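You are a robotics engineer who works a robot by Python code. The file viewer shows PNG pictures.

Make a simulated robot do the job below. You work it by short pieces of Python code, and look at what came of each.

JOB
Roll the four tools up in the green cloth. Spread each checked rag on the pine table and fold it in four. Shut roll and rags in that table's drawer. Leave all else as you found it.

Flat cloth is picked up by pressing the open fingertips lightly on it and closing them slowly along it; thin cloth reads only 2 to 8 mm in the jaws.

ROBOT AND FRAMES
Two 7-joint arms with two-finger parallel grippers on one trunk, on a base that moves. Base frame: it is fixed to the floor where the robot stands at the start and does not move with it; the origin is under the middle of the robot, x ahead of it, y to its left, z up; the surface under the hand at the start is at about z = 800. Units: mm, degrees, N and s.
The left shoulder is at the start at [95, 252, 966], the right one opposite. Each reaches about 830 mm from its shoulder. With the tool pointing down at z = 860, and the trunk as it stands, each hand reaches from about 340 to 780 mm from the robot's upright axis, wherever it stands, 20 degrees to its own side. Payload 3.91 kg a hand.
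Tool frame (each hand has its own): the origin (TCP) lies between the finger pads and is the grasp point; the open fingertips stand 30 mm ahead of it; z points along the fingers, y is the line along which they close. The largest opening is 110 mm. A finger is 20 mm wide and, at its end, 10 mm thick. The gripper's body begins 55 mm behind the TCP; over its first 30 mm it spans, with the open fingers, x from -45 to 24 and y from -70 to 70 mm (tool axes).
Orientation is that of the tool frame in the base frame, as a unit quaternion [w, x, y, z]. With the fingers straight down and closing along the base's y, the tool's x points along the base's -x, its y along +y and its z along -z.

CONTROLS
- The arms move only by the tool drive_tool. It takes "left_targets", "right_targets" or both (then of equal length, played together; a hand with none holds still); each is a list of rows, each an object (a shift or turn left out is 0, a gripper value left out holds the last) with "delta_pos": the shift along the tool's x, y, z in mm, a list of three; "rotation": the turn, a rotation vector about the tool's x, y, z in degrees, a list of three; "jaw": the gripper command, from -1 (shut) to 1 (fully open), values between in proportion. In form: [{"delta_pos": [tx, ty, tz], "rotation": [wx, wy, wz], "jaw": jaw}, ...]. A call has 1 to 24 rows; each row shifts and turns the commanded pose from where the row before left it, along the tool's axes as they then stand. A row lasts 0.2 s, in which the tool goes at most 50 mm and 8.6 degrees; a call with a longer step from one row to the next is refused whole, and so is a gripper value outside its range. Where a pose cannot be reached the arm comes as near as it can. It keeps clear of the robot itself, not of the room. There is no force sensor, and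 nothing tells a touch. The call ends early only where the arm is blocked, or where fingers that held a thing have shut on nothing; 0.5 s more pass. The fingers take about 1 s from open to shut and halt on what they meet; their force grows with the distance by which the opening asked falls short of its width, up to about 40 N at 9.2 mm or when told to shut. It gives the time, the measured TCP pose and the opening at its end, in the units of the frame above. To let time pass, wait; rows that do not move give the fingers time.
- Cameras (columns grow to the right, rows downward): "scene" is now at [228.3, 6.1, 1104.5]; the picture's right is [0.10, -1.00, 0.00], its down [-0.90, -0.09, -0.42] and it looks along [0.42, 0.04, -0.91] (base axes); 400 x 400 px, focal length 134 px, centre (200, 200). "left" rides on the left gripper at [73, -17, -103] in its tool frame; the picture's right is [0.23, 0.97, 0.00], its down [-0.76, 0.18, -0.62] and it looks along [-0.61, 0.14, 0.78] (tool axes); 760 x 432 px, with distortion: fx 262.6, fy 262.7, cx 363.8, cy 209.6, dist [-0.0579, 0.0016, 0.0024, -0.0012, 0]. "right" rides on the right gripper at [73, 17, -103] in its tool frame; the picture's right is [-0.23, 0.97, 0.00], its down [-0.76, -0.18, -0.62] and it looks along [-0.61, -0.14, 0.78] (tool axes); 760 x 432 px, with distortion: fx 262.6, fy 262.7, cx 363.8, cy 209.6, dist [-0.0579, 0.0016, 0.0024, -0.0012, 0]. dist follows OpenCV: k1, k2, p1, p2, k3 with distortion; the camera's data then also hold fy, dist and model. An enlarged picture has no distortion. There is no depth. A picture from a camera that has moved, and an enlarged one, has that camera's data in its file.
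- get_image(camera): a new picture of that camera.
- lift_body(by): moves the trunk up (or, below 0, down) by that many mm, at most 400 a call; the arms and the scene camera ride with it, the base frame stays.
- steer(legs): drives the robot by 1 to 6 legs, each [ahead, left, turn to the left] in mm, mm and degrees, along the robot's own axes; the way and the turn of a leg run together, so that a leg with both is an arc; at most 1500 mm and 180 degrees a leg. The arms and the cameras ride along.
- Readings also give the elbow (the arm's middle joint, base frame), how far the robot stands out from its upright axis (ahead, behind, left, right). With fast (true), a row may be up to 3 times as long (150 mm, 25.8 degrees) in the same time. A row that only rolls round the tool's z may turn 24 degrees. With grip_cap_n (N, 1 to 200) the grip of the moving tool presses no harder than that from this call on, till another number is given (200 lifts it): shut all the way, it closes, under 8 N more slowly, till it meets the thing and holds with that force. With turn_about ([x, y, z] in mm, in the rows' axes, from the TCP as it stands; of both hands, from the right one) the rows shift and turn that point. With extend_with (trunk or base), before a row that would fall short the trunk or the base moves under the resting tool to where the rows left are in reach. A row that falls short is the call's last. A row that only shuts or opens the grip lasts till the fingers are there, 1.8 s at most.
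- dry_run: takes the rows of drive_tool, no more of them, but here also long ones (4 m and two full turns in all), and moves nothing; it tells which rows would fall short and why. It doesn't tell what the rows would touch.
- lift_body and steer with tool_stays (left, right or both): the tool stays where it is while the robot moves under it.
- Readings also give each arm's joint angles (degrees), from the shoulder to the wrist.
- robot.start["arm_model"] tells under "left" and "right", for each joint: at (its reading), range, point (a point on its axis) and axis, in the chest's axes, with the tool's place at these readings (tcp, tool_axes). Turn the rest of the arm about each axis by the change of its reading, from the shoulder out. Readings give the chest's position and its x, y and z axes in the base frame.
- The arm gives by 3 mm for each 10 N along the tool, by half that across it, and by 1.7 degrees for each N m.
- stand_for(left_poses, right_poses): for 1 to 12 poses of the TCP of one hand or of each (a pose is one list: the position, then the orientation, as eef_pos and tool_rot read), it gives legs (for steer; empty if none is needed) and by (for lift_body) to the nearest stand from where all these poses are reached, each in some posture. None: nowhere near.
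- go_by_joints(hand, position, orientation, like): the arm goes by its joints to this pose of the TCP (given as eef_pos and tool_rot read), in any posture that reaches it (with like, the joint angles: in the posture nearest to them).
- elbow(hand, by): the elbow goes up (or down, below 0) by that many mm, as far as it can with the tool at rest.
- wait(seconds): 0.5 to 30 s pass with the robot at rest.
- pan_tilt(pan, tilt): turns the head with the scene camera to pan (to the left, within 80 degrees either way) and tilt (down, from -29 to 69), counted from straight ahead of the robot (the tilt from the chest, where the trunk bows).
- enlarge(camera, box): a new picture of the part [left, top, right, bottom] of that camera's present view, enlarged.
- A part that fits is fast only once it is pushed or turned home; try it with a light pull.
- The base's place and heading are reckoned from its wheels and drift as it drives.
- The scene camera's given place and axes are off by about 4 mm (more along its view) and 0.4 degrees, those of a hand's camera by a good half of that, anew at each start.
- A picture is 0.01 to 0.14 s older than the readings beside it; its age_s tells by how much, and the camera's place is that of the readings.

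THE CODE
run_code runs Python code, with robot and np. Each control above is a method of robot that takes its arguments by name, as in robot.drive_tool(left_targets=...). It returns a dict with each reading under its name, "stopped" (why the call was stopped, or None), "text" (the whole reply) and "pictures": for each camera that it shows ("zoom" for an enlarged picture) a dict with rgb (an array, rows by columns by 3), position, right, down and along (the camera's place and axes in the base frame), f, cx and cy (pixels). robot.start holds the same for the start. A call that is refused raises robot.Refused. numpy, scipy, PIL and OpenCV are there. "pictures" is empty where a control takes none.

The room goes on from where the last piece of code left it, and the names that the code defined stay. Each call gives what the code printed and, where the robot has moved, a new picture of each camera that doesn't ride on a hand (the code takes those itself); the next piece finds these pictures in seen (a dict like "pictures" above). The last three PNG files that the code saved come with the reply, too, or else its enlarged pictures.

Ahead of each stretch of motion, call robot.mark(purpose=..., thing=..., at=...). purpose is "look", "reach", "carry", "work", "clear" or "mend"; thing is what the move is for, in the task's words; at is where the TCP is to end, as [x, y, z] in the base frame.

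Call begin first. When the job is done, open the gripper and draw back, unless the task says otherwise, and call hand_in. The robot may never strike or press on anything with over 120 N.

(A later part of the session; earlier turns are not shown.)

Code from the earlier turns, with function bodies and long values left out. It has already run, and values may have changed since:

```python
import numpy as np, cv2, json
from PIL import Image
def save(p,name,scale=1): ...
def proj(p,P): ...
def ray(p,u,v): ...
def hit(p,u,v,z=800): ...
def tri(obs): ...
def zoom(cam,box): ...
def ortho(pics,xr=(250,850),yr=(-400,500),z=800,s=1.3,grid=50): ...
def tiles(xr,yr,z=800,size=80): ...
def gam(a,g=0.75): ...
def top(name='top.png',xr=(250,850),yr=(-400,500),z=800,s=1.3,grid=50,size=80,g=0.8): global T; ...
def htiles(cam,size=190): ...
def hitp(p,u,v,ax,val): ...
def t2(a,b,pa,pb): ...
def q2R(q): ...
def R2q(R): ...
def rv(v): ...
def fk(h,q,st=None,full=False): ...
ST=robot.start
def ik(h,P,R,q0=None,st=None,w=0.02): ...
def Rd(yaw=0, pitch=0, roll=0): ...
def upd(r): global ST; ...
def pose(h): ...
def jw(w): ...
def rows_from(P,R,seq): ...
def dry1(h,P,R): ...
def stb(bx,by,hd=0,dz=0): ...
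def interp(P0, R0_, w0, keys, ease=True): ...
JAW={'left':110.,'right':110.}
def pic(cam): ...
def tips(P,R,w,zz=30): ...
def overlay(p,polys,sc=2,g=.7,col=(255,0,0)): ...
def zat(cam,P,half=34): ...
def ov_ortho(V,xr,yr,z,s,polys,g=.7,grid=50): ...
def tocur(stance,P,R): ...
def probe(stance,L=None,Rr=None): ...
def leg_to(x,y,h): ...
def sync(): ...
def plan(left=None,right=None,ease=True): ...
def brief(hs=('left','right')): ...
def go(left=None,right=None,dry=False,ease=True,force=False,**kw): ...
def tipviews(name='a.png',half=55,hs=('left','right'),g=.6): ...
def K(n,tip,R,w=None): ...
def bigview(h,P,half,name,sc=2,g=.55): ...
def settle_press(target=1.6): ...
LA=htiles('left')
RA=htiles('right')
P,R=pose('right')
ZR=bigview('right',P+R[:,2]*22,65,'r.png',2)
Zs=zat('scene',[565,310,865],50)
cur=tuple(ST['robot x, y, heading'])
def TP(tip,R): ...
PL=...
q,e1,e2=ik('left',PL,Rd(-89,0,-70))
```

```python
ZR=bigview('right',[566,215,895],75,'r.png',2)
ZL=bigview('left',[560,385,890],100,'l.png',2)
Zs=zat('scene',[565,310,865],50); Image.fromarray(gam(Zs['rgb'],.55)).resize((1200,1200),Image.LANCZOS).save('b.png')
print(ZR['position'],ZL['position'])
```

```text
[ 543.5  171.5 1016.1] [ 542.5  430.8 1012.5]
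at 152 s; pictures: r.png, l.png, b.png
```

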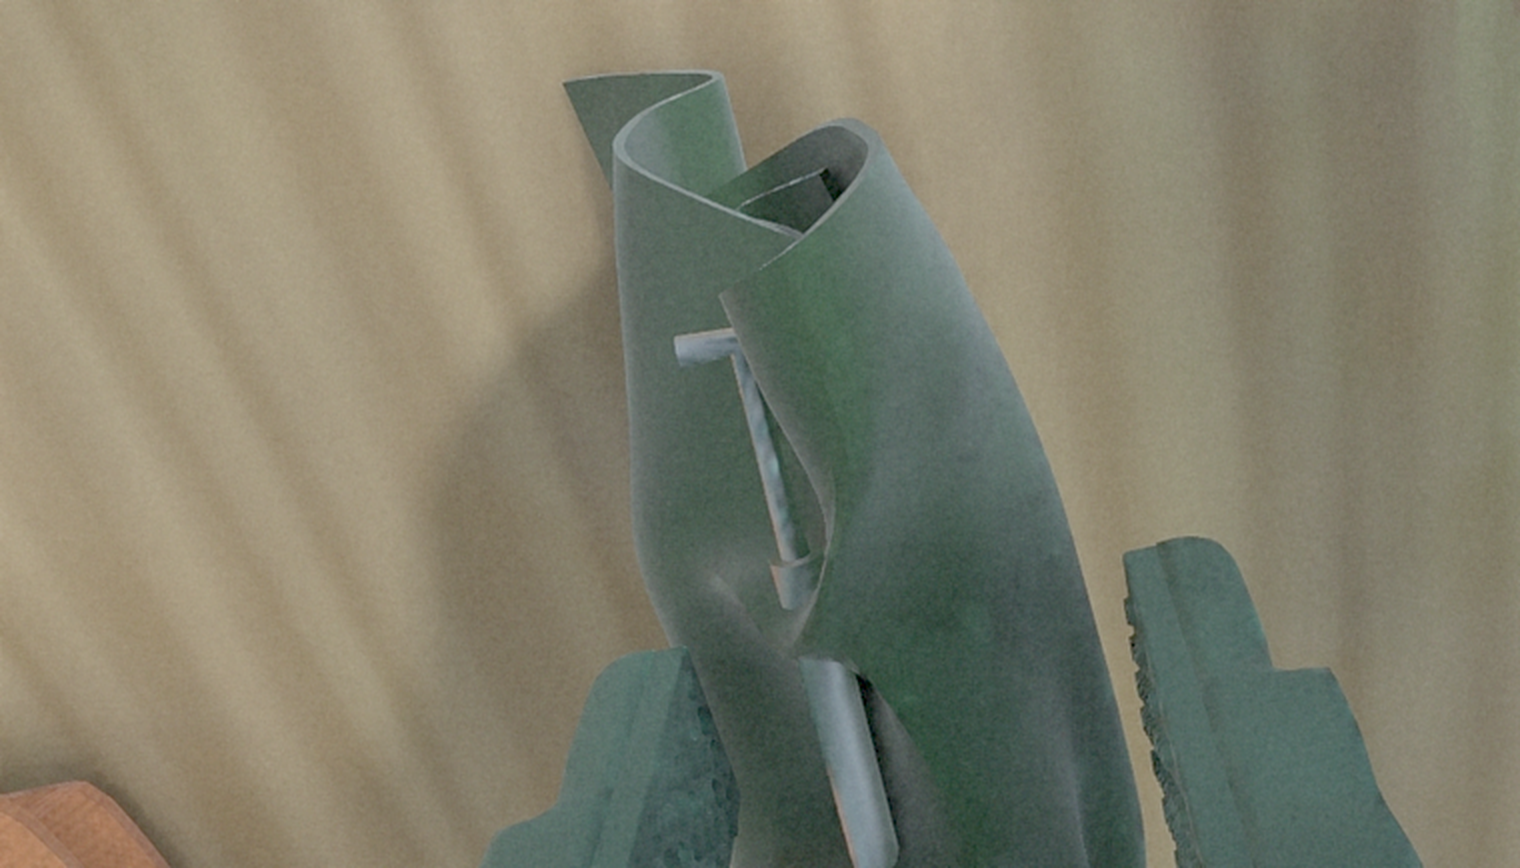

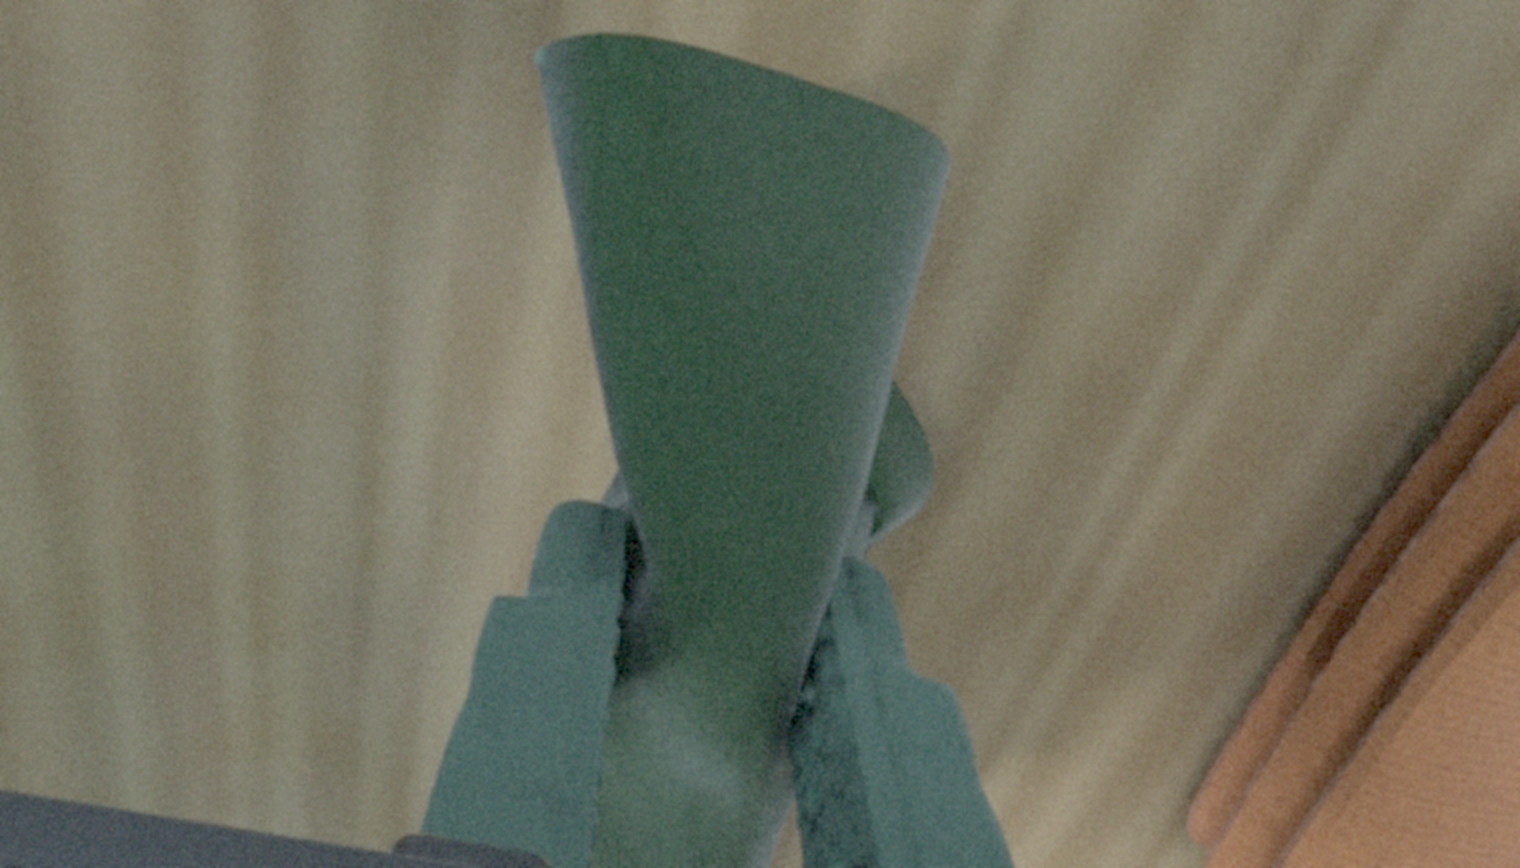

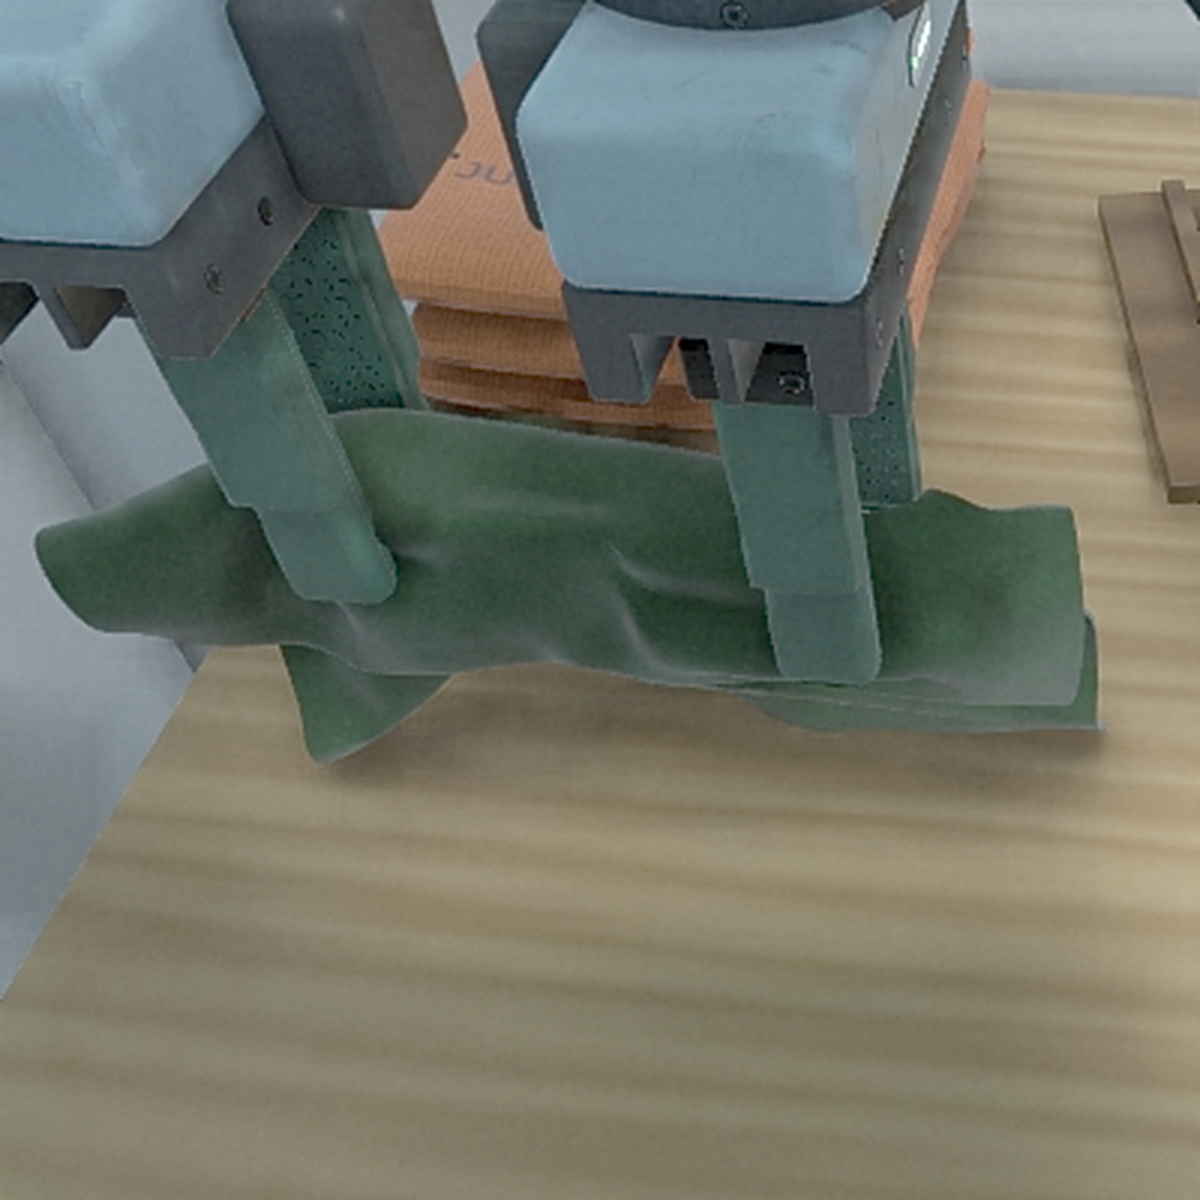

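```python
robot.mark(purpose='mend',thing='set the roll down to open it',at=[562,359,834])
go(left=[K(3,[598,359,866],Rd(-89,0)),K(6,[562,359,804.5],Rd(-89,0))],right=[K(3,[597,246,872],Rd(91,0),48),K(6,[561,246,812],Rd(91,0),48)])
JAW['left']=26
go(left=[K(2,[562,359,806],Rd(-89,0),44),K(3,[564,362,862],Rd(-89,0),44),K(3,[605,380,858],Rd(-89,0),40)],right=[K(2,[561,246,816],Rd(91,0),52),K(3,[563,243,868],Rd(91,0),50),K(3,[605,228,864],Rd(91,0),40)],grip_cap_n=200)
def both(xr=(500,720),zl=803,zr=808,s=3.5,yl=(260,460),yr=(150,350),name='a.png',g=.55):
    global LA,RA
    LA=htiles('left');RA=htiles('right')
    a=ov_ortho(LA,xr,yl,zl,s,tips(*pose('left'),ST['left_opening']),grid=20,g=g)
    b=ov_ortho(RA,xr,yr,zr,s,tips(*pose('right'),ST['right_opening']),grid=20,g=g)
    Image.fromarray(np.hstack([a,b])).save(name)
def sv(P,half=45,name='b.png',g=.55,px=1000):
    global Zs
    Zs=zat('scene',P,half); Image.fromarray(gam(Zs['rgb'],g)).resize((px,px),Image.LANCZOS).save(name)
both(); sv([590,310,815])
```

```text
left err [ 0.  -0.4  1.5] rot err [-0.2 -0.  -0.1]
  right err [ 0.2 -0.7  0.2] rot err [ 0.2 -0.2 -0.2]
  left [562.  358.6 836. ] z-ax [0.0, -0.0, -1.0] y-ax [1.0, 0.02, -0.0] open 25.5 q [136, 38, -92, 103, 98, -92, -30] elb [379, 607, 1011]
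  right [561.2 245.3 842.2] z-ax [0.0, 0.0, -1.0] y-ax [-1.0, -0.01, -0.0] open 46.9 q [135, 4, -88, 83, 97, -93, -5] elb [507, -58, 1013]
  t 154.8 base [58.4, 140.5, 6.6] chest [134.6, 145.8, 981.8]
  left err [-0.6  0.1 -0.5] rot err [-0.1  0.1 -0.1]
  right err [-0.1 -0.1  0. ] rot err [ 0.2 -0.1 -0.1]
  left [604.4 380.1 887.5] z-ax [-0.0, -0.0, -1.0] y-ax [1.0, 0.02, -0.0] open 41.5 q [140, 35, -90, 90, 101, -97, -39] elb [386, 593, 1033]
  right [604.9 227.9 894. ] z-ax [0.0, 0.0, -1.0] y-ax [-1.0, -0.02, -0.0] open 40.1 q [139, 4, -86, 73, 100, -97, -15] elb [503, -61, 1039]
  t 157.0 base [58.4, 140.5, 6.6] chest [134.7, 145.8, 982.0]
at 157 s; pictures: scene, a.png, b.png
```

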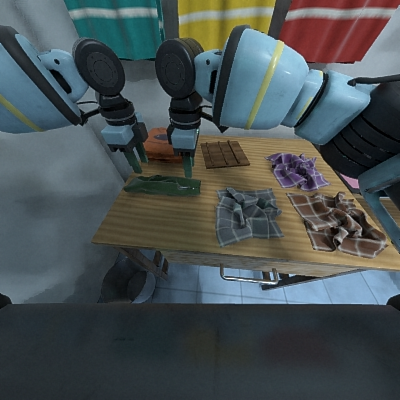

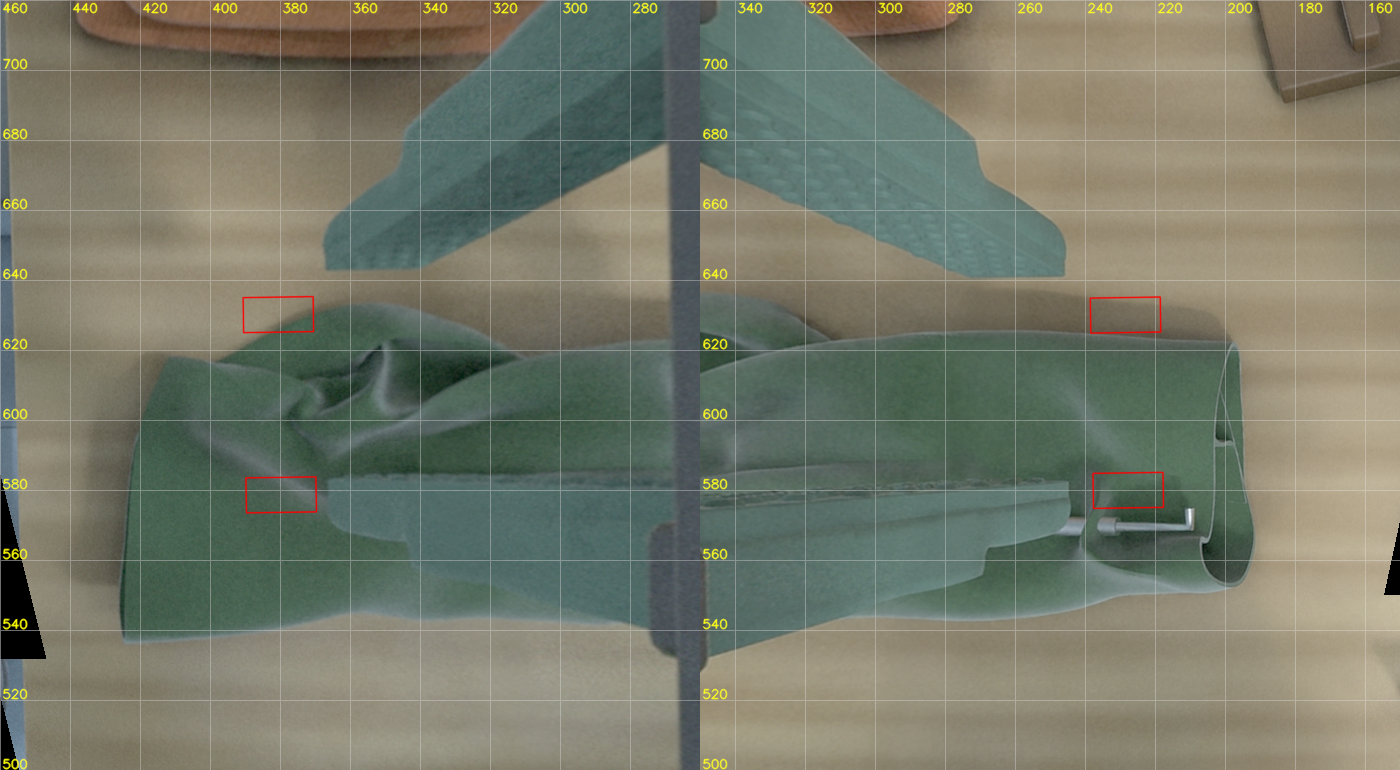

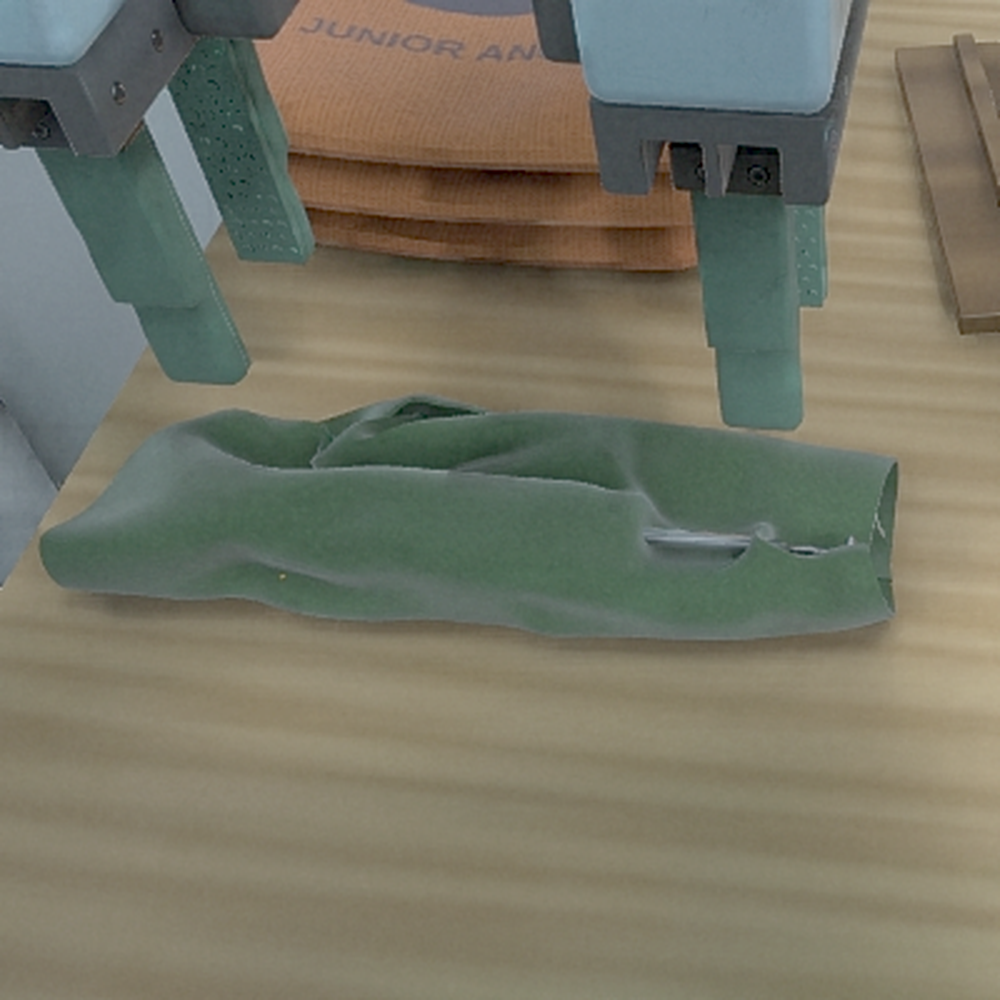

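```python
ZR=bigview('right',[590,220,812],55,'r.png',2)
ZL=bigview('left',[595,385,810],65,'l.png',2)
```

```text
at 157 s; pictures: r.png, l.png
```

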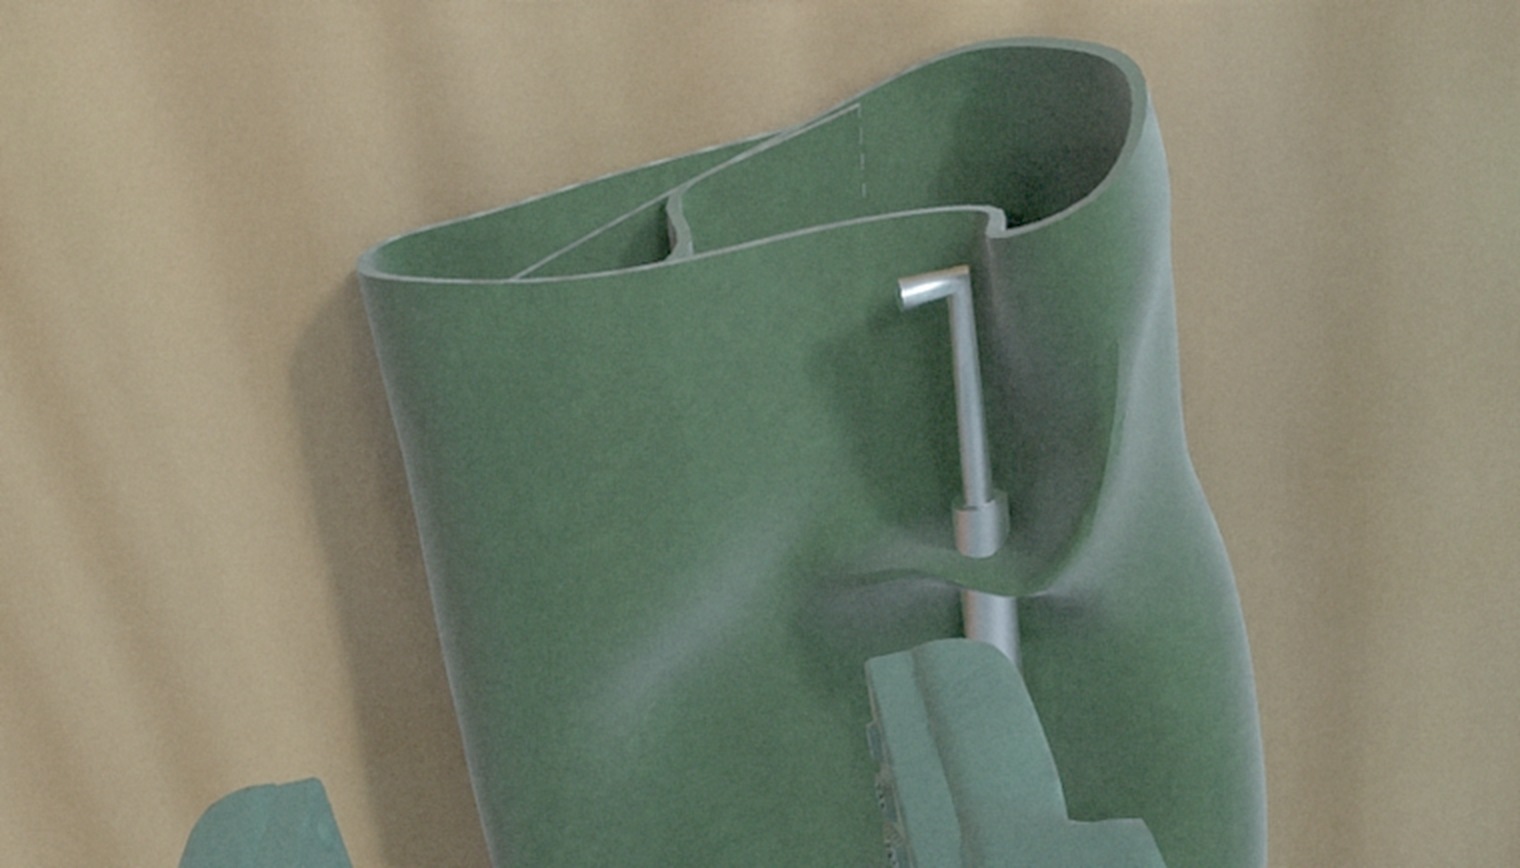

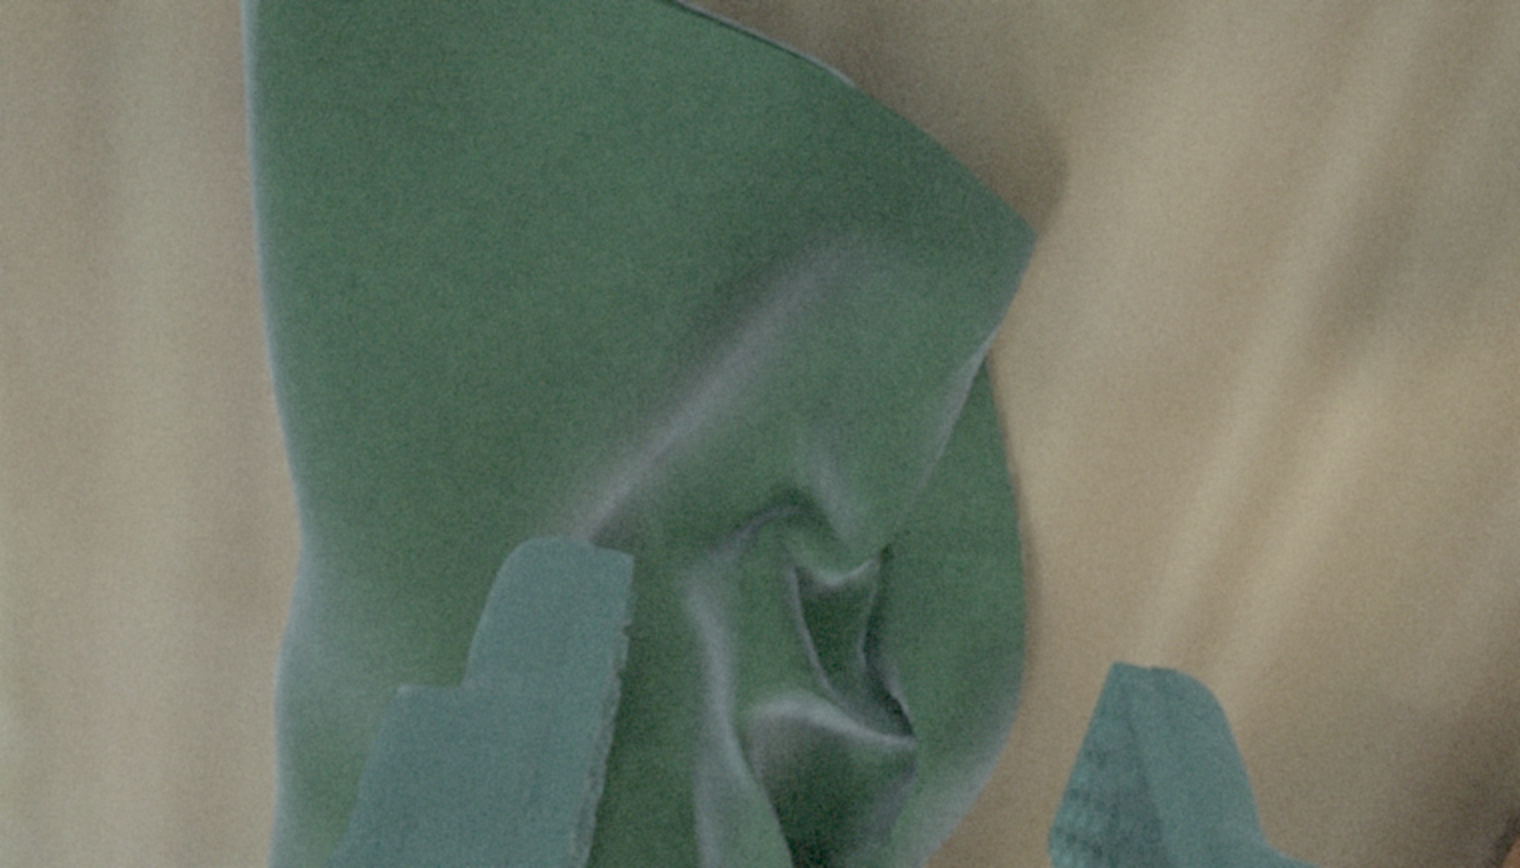

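```python
robot.mark(purpose='mend',thing='open the roll',at=[606,400,835])
def KN(n,pn,R,w,side):
    # pn: inner tip edge of one finger; side: base direction in which the other finger lies
    y=R[:,1]*np.sign(R[:,1]@np.array(side,float))
    return K(n,np.array(pn,float)+y*max(w,3)/2,R,w)
RL=Rd(-89,-12);RR=Rd(91,-12)
go(left=[KN(3,[600,402,835],RL,28,[1,0,0]),KN(3,[600,402,806.5],RL,28,[1,0,0]),KN(5,[600,402,805.5],RL,0,[1,0,0])],
   right=[KN(3,[609,224,840],RR,24,[1,0,0]),KN(3,[609,224,811],RR,24,[1,0,0]),KN(5,[609,224,810.5],RR,0,[1,0,0])],grip_cap_n=12)
tipviews(half=70)
```

```text
left err [-0.2 -0.3  0.2] rot err [ 0.1  0.  -0. ]
  right err [-0.1  0.1  0.9] rot err [-0.  -0.2 -0.2]
  left [607.5 401.7 834.7] z-ax [-0.21, 0.0, -0.98] y-ax [0.98, 0.02, -0.21] open 7.1 q [135, 32, -93, 81, 104, -101, -46] elb [398, 583, 1007]
  right [616.6 224.1 840.4] z-ax [-0.2, -0.0, -0.98] y-ax [-0.98, -0.01, 0.2] open 2.4 q [132, 2, -86, 61, 103, -100, -23] elb [507, -44, 996]
  t 159.7 base [58.4, 140.5, 6.6] chest [134.6, 145.8, 982.0]
at 160 s; pictures: scene, a.png
```

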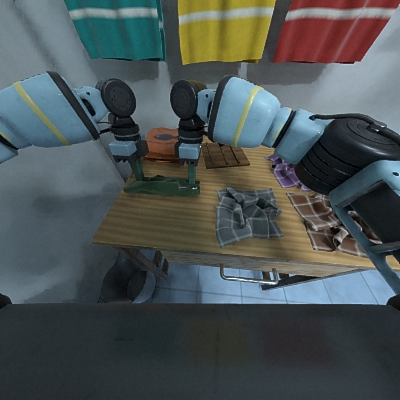

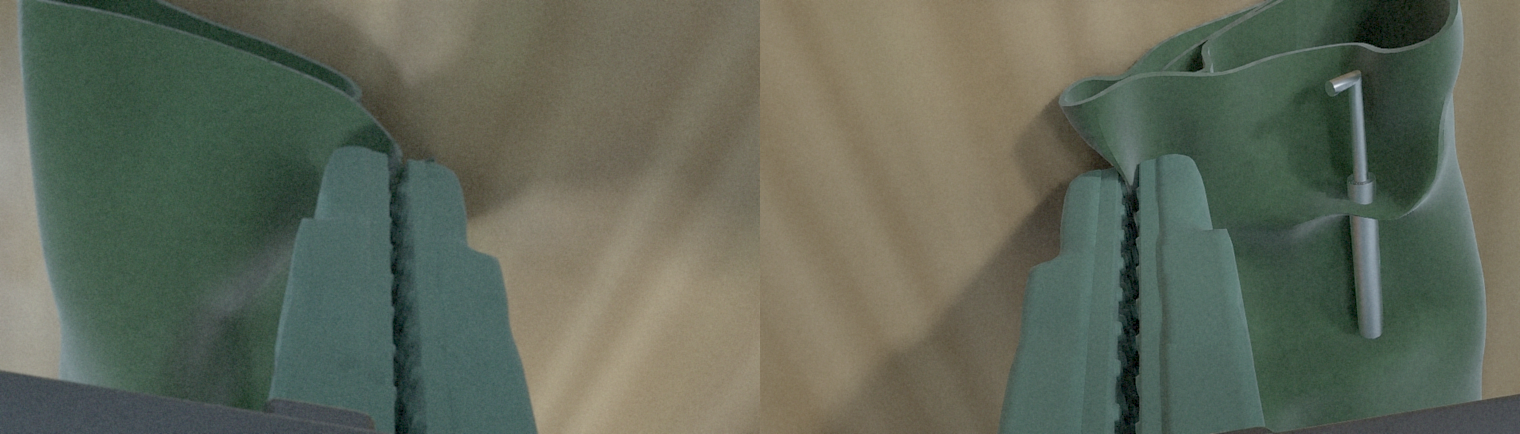

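```python
go(left=[K(4,[594,402,848],Rd(-89,0))],right=[K(4,[602,224,853],Rd(91,0))])
tipviews(half=100); sv([590,310,825])
```

```text
left err [-0.1 -0.6  0.7] rot err [ 0.  -0.2 -0. ]
  right err [-0.1  0.6  0.3] rot err [-0.1 -0.2  0.2]
  left [593.9 401.4 878.7] z-ax [0.0, 0.0, -1.0] y-ax [1.0, 0.02, 0.0] open 2.4 q [139, 39, -90, 94, 100, -97, -40] elb [372, 612, 1027]
  right [601.9 224.6 883.3] z-ax [0.0, -0.0, -1.0] y-ax [-1.0, -0.02, -0.0] open 2.7 q [138, 5, -87, 75, 99, -97, -14] elb [504, -66, 1034]
  t 161.1 base [58.4, 140.5, 6.6] chest [134.3, 145.8, 982.9]
at 161 s; pictures: scene, a.png, b.png
```

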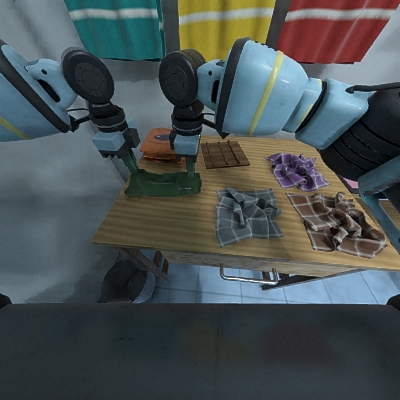

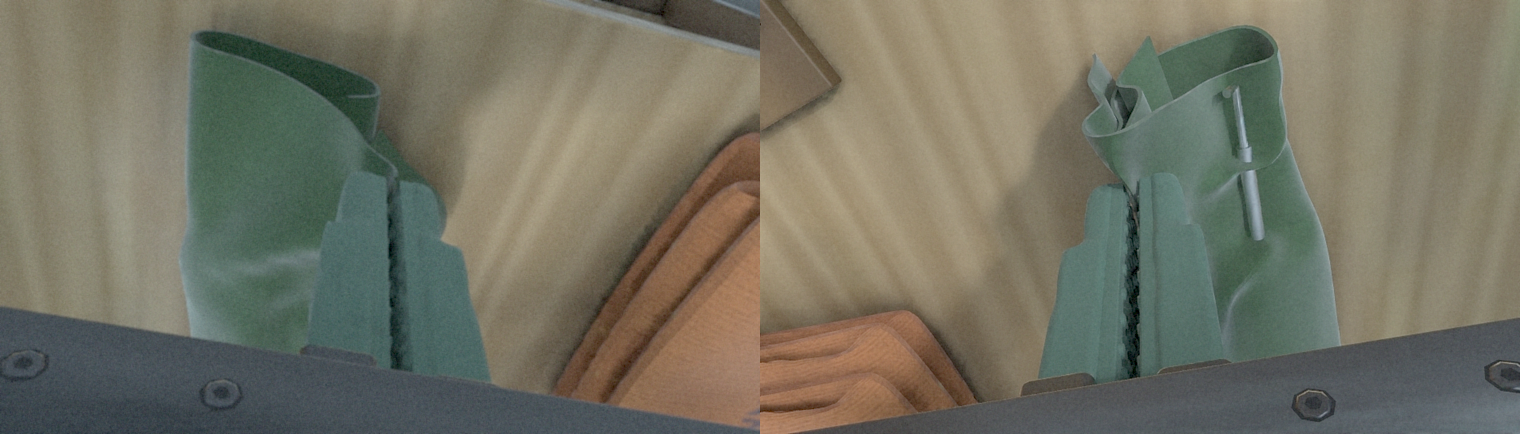

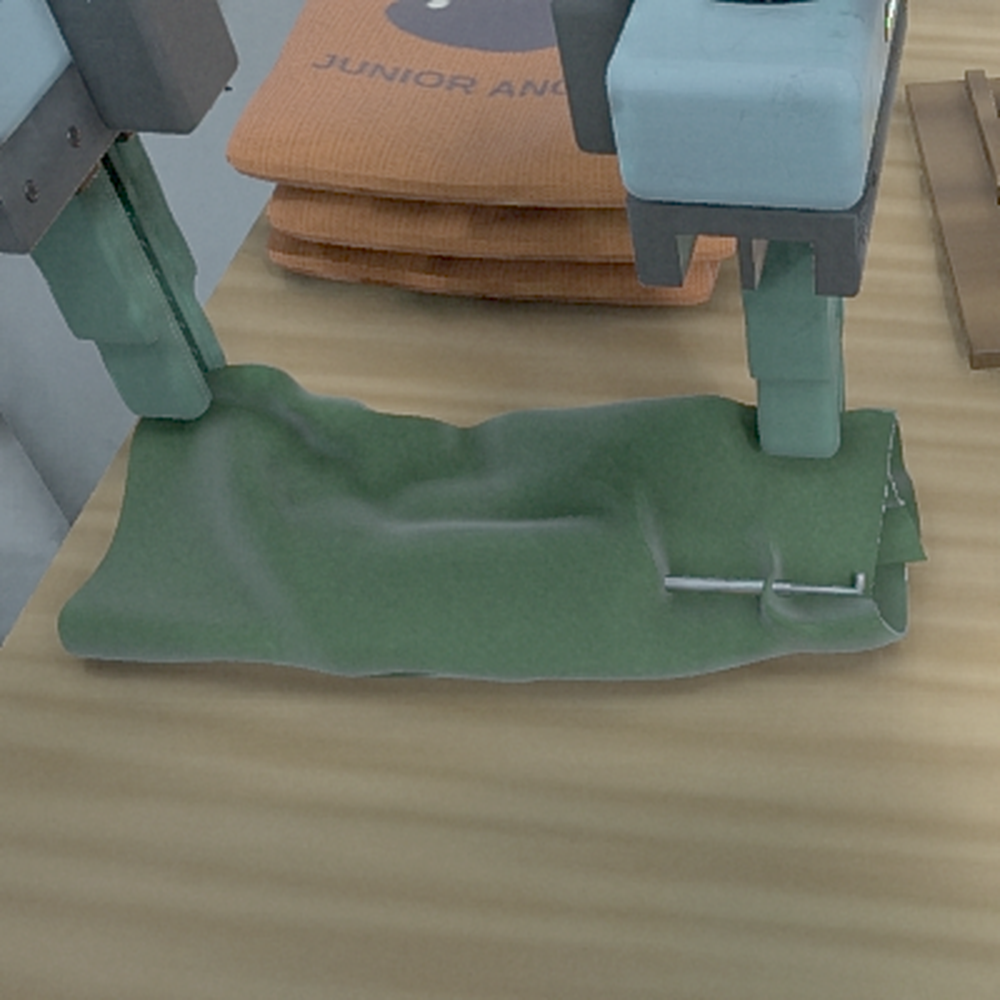

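```python
ZR=bigview('right',[592,205,840],50,'r.png',2)
ZL=bigview('left',[590,410,830],55,'l.png',2)
```

```text
at 161 s; pictures: r.png, l.png
```

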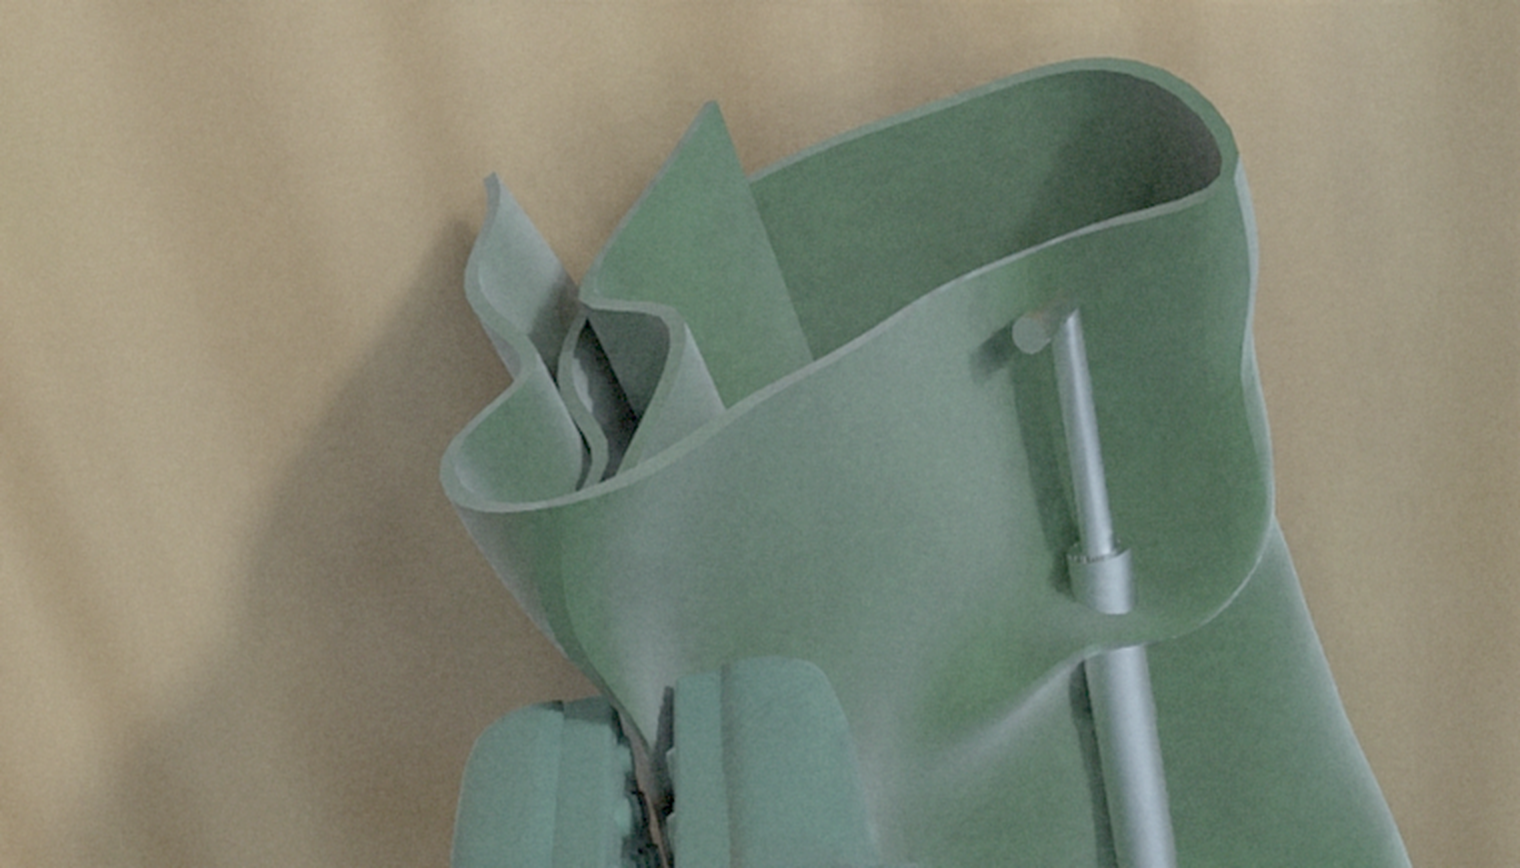

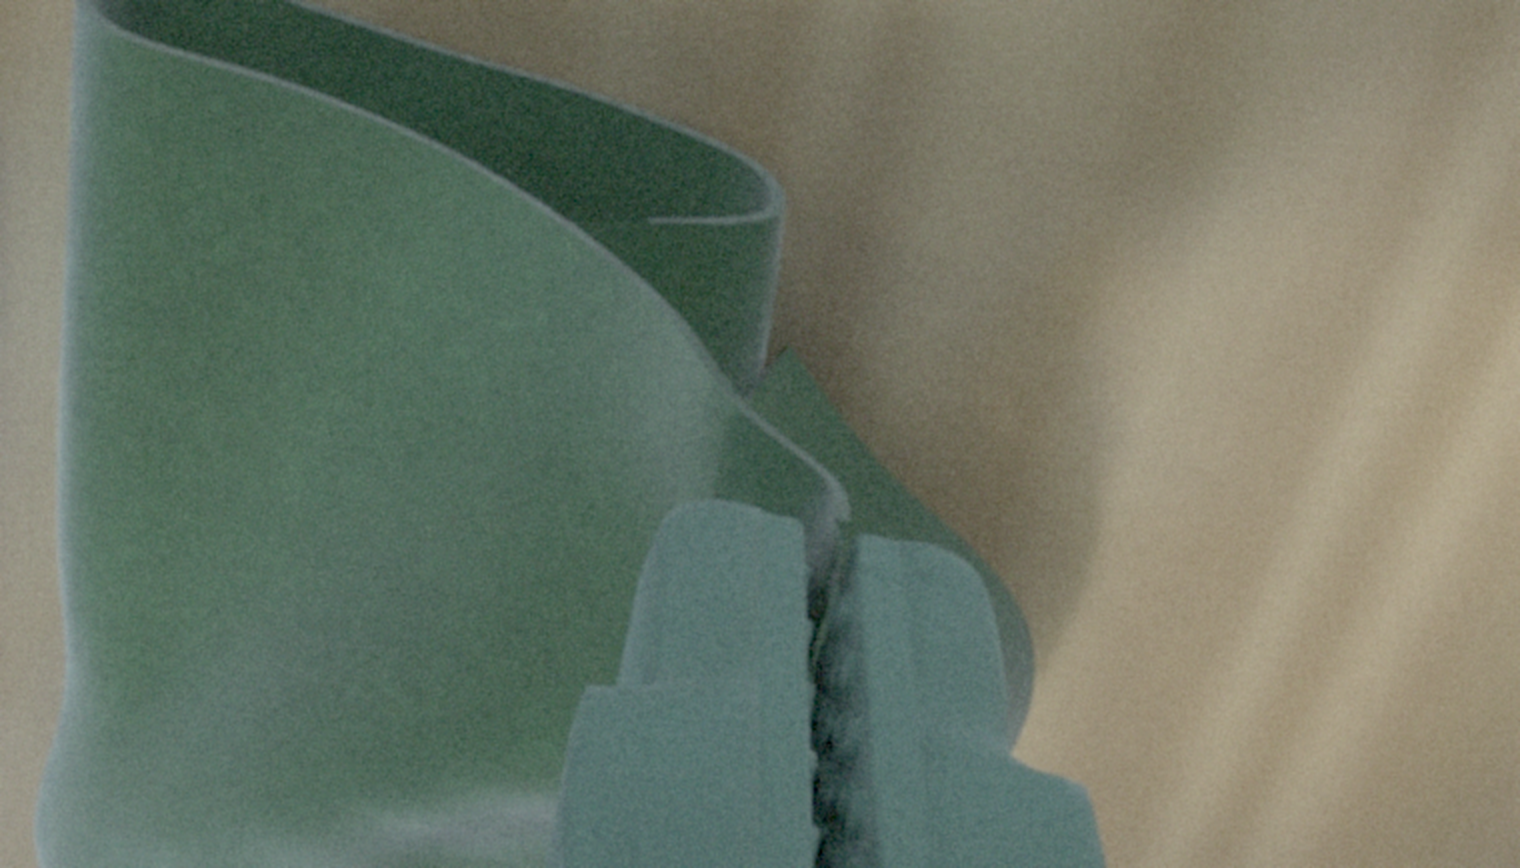

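```python
JAW['right']=3
go(left=[K(4,[592,402,852],Rd(-89,0)),K(6,[560,398,892],Rd(-89,0))],right=[K(2,[604,224,845],Rd(91,0),26),K(3,[604,218,890],Rd(91,0),44),K(5,[590,215,910],Rd(91,0),50)])
tipviews(half=130); sv([580,310,835],50)
```

```text
left err [-0.2 -0.1 -0.1] rot err [-0.1  0.1  0.1]
  right err [ 0.2 -0.6  0.4] rot err [ 0.1 -0.1  0.1]
  left [559.8 397.9 921.9] z-ax [-0.0, -0.0, -1.0] y-ax [1.0, 0.02, -0.0] open 2.4 q [143, 41, -88, 99, 104, -100, -36] elb [357, 622, 1048]
  right [590.2 214.4 940.4] z-ax [0.0, 0.0, -1.0] y-ax [-1.0, -0.02, -0.0] open 51.0 q [142, 6, -82, 75, 102, -102, -13] elb [499, -72, 1060]
  t 164.0 base [58.4, 140.5, 6.6] chest [134.1, 145.6, 984.4]
at 164 s; pictures: scene, a.png, b.png
```

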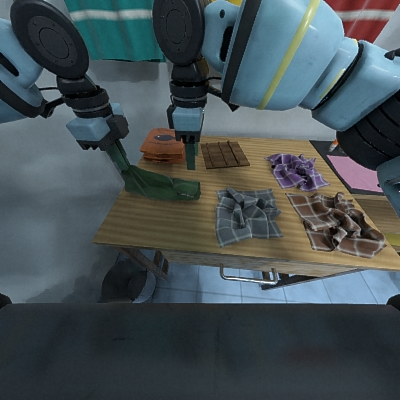

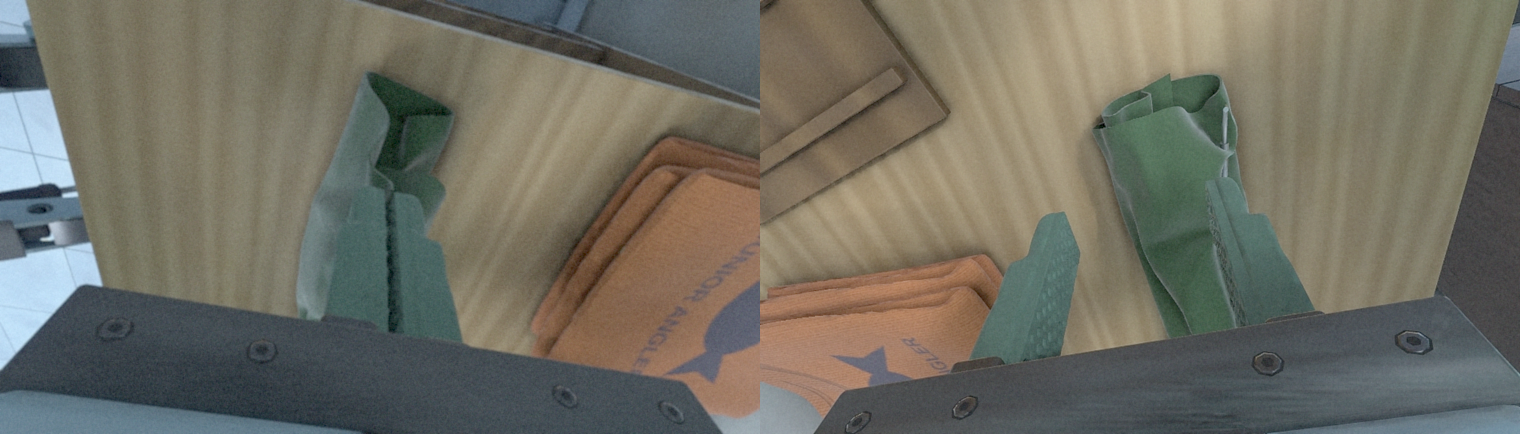

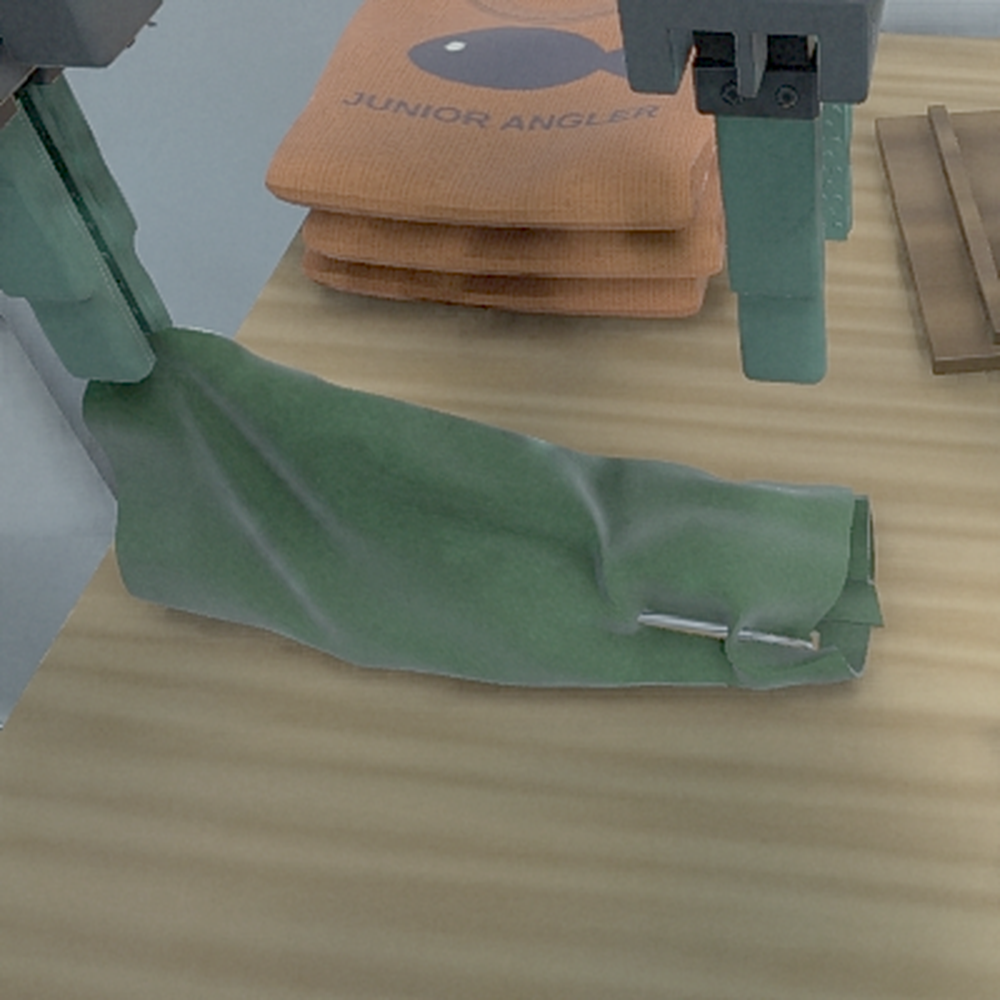

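```python
go(left=[K(3,[515,398,892],Rd(-89,0)),K(4,[455,398,858],Rd(-89,0))])
tipviews(half=130); sv([540,310,825],55)
```

```text
left err [ 0.3 -0.4  0.4] rot err [-0.2 -0.   0.1]
  left [455.3 397.6 888.4] z-ax [0.0, -0.0, -1.0] y-ax [1.0, 0.02, -0.0] open 2.4 q [141, 52, -85, 125, 106, -98, -22] elb [312, 667, 1028]
  t 166.0 base [58.4, 140.5, 6.6] chest [134.1, 145.5, 984.4]
at 166 s; pictures: scene, a.png, b.png
```

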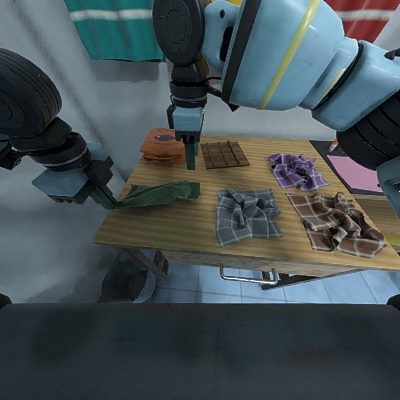

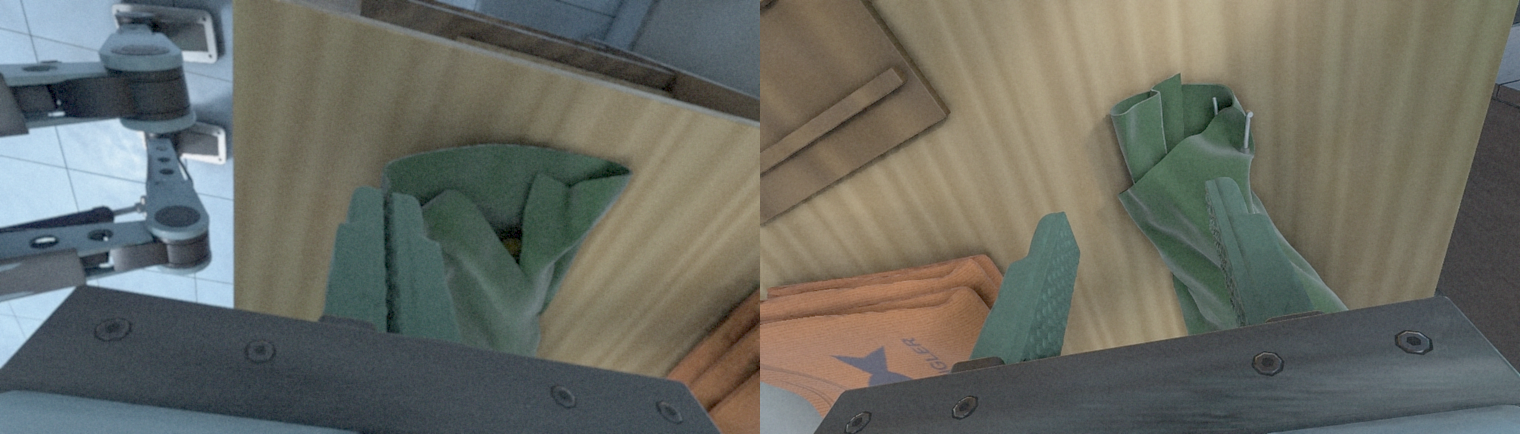

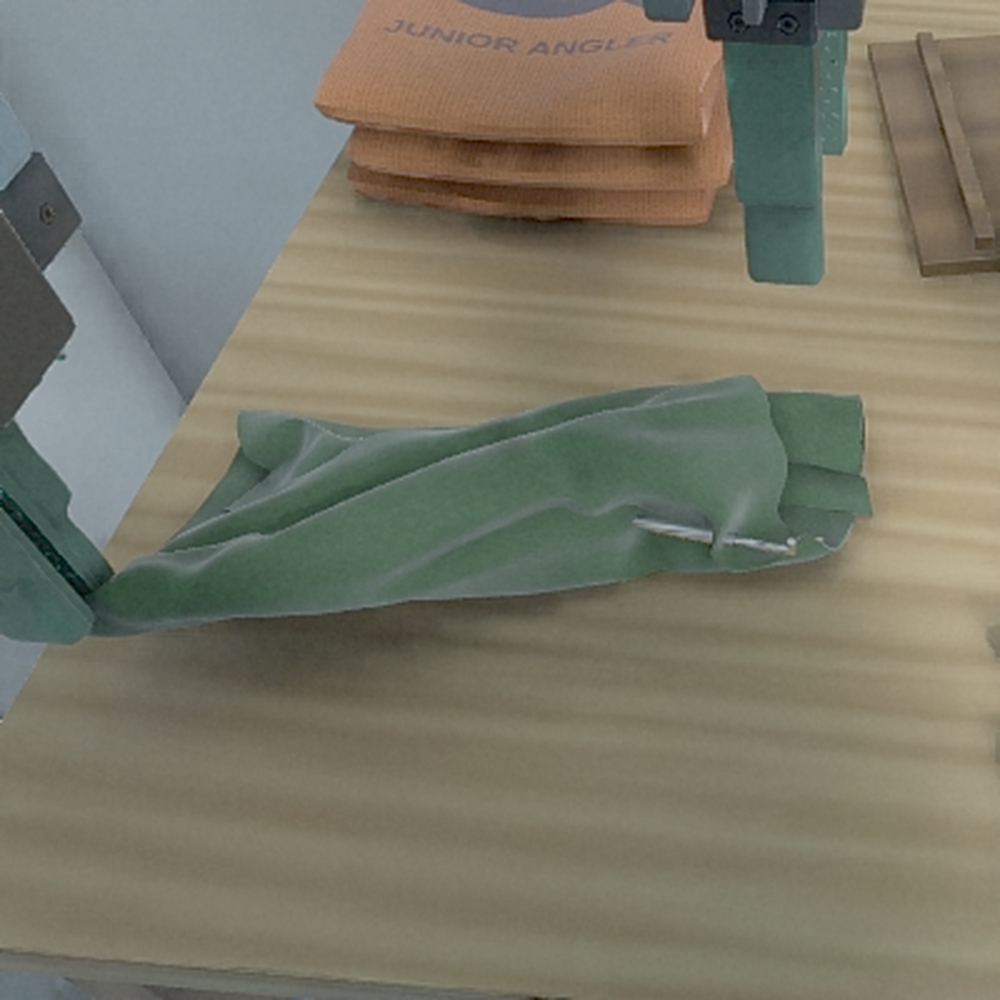

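```python
ZR=bigview('right',[585,235,820],60,'r.png',2)
both(xr=(430,660),zl=812,zr=822,yl=(260,460),yr=(160,360),s=4)
```

```text
at 166 s; pictures: r.png, a.png
```

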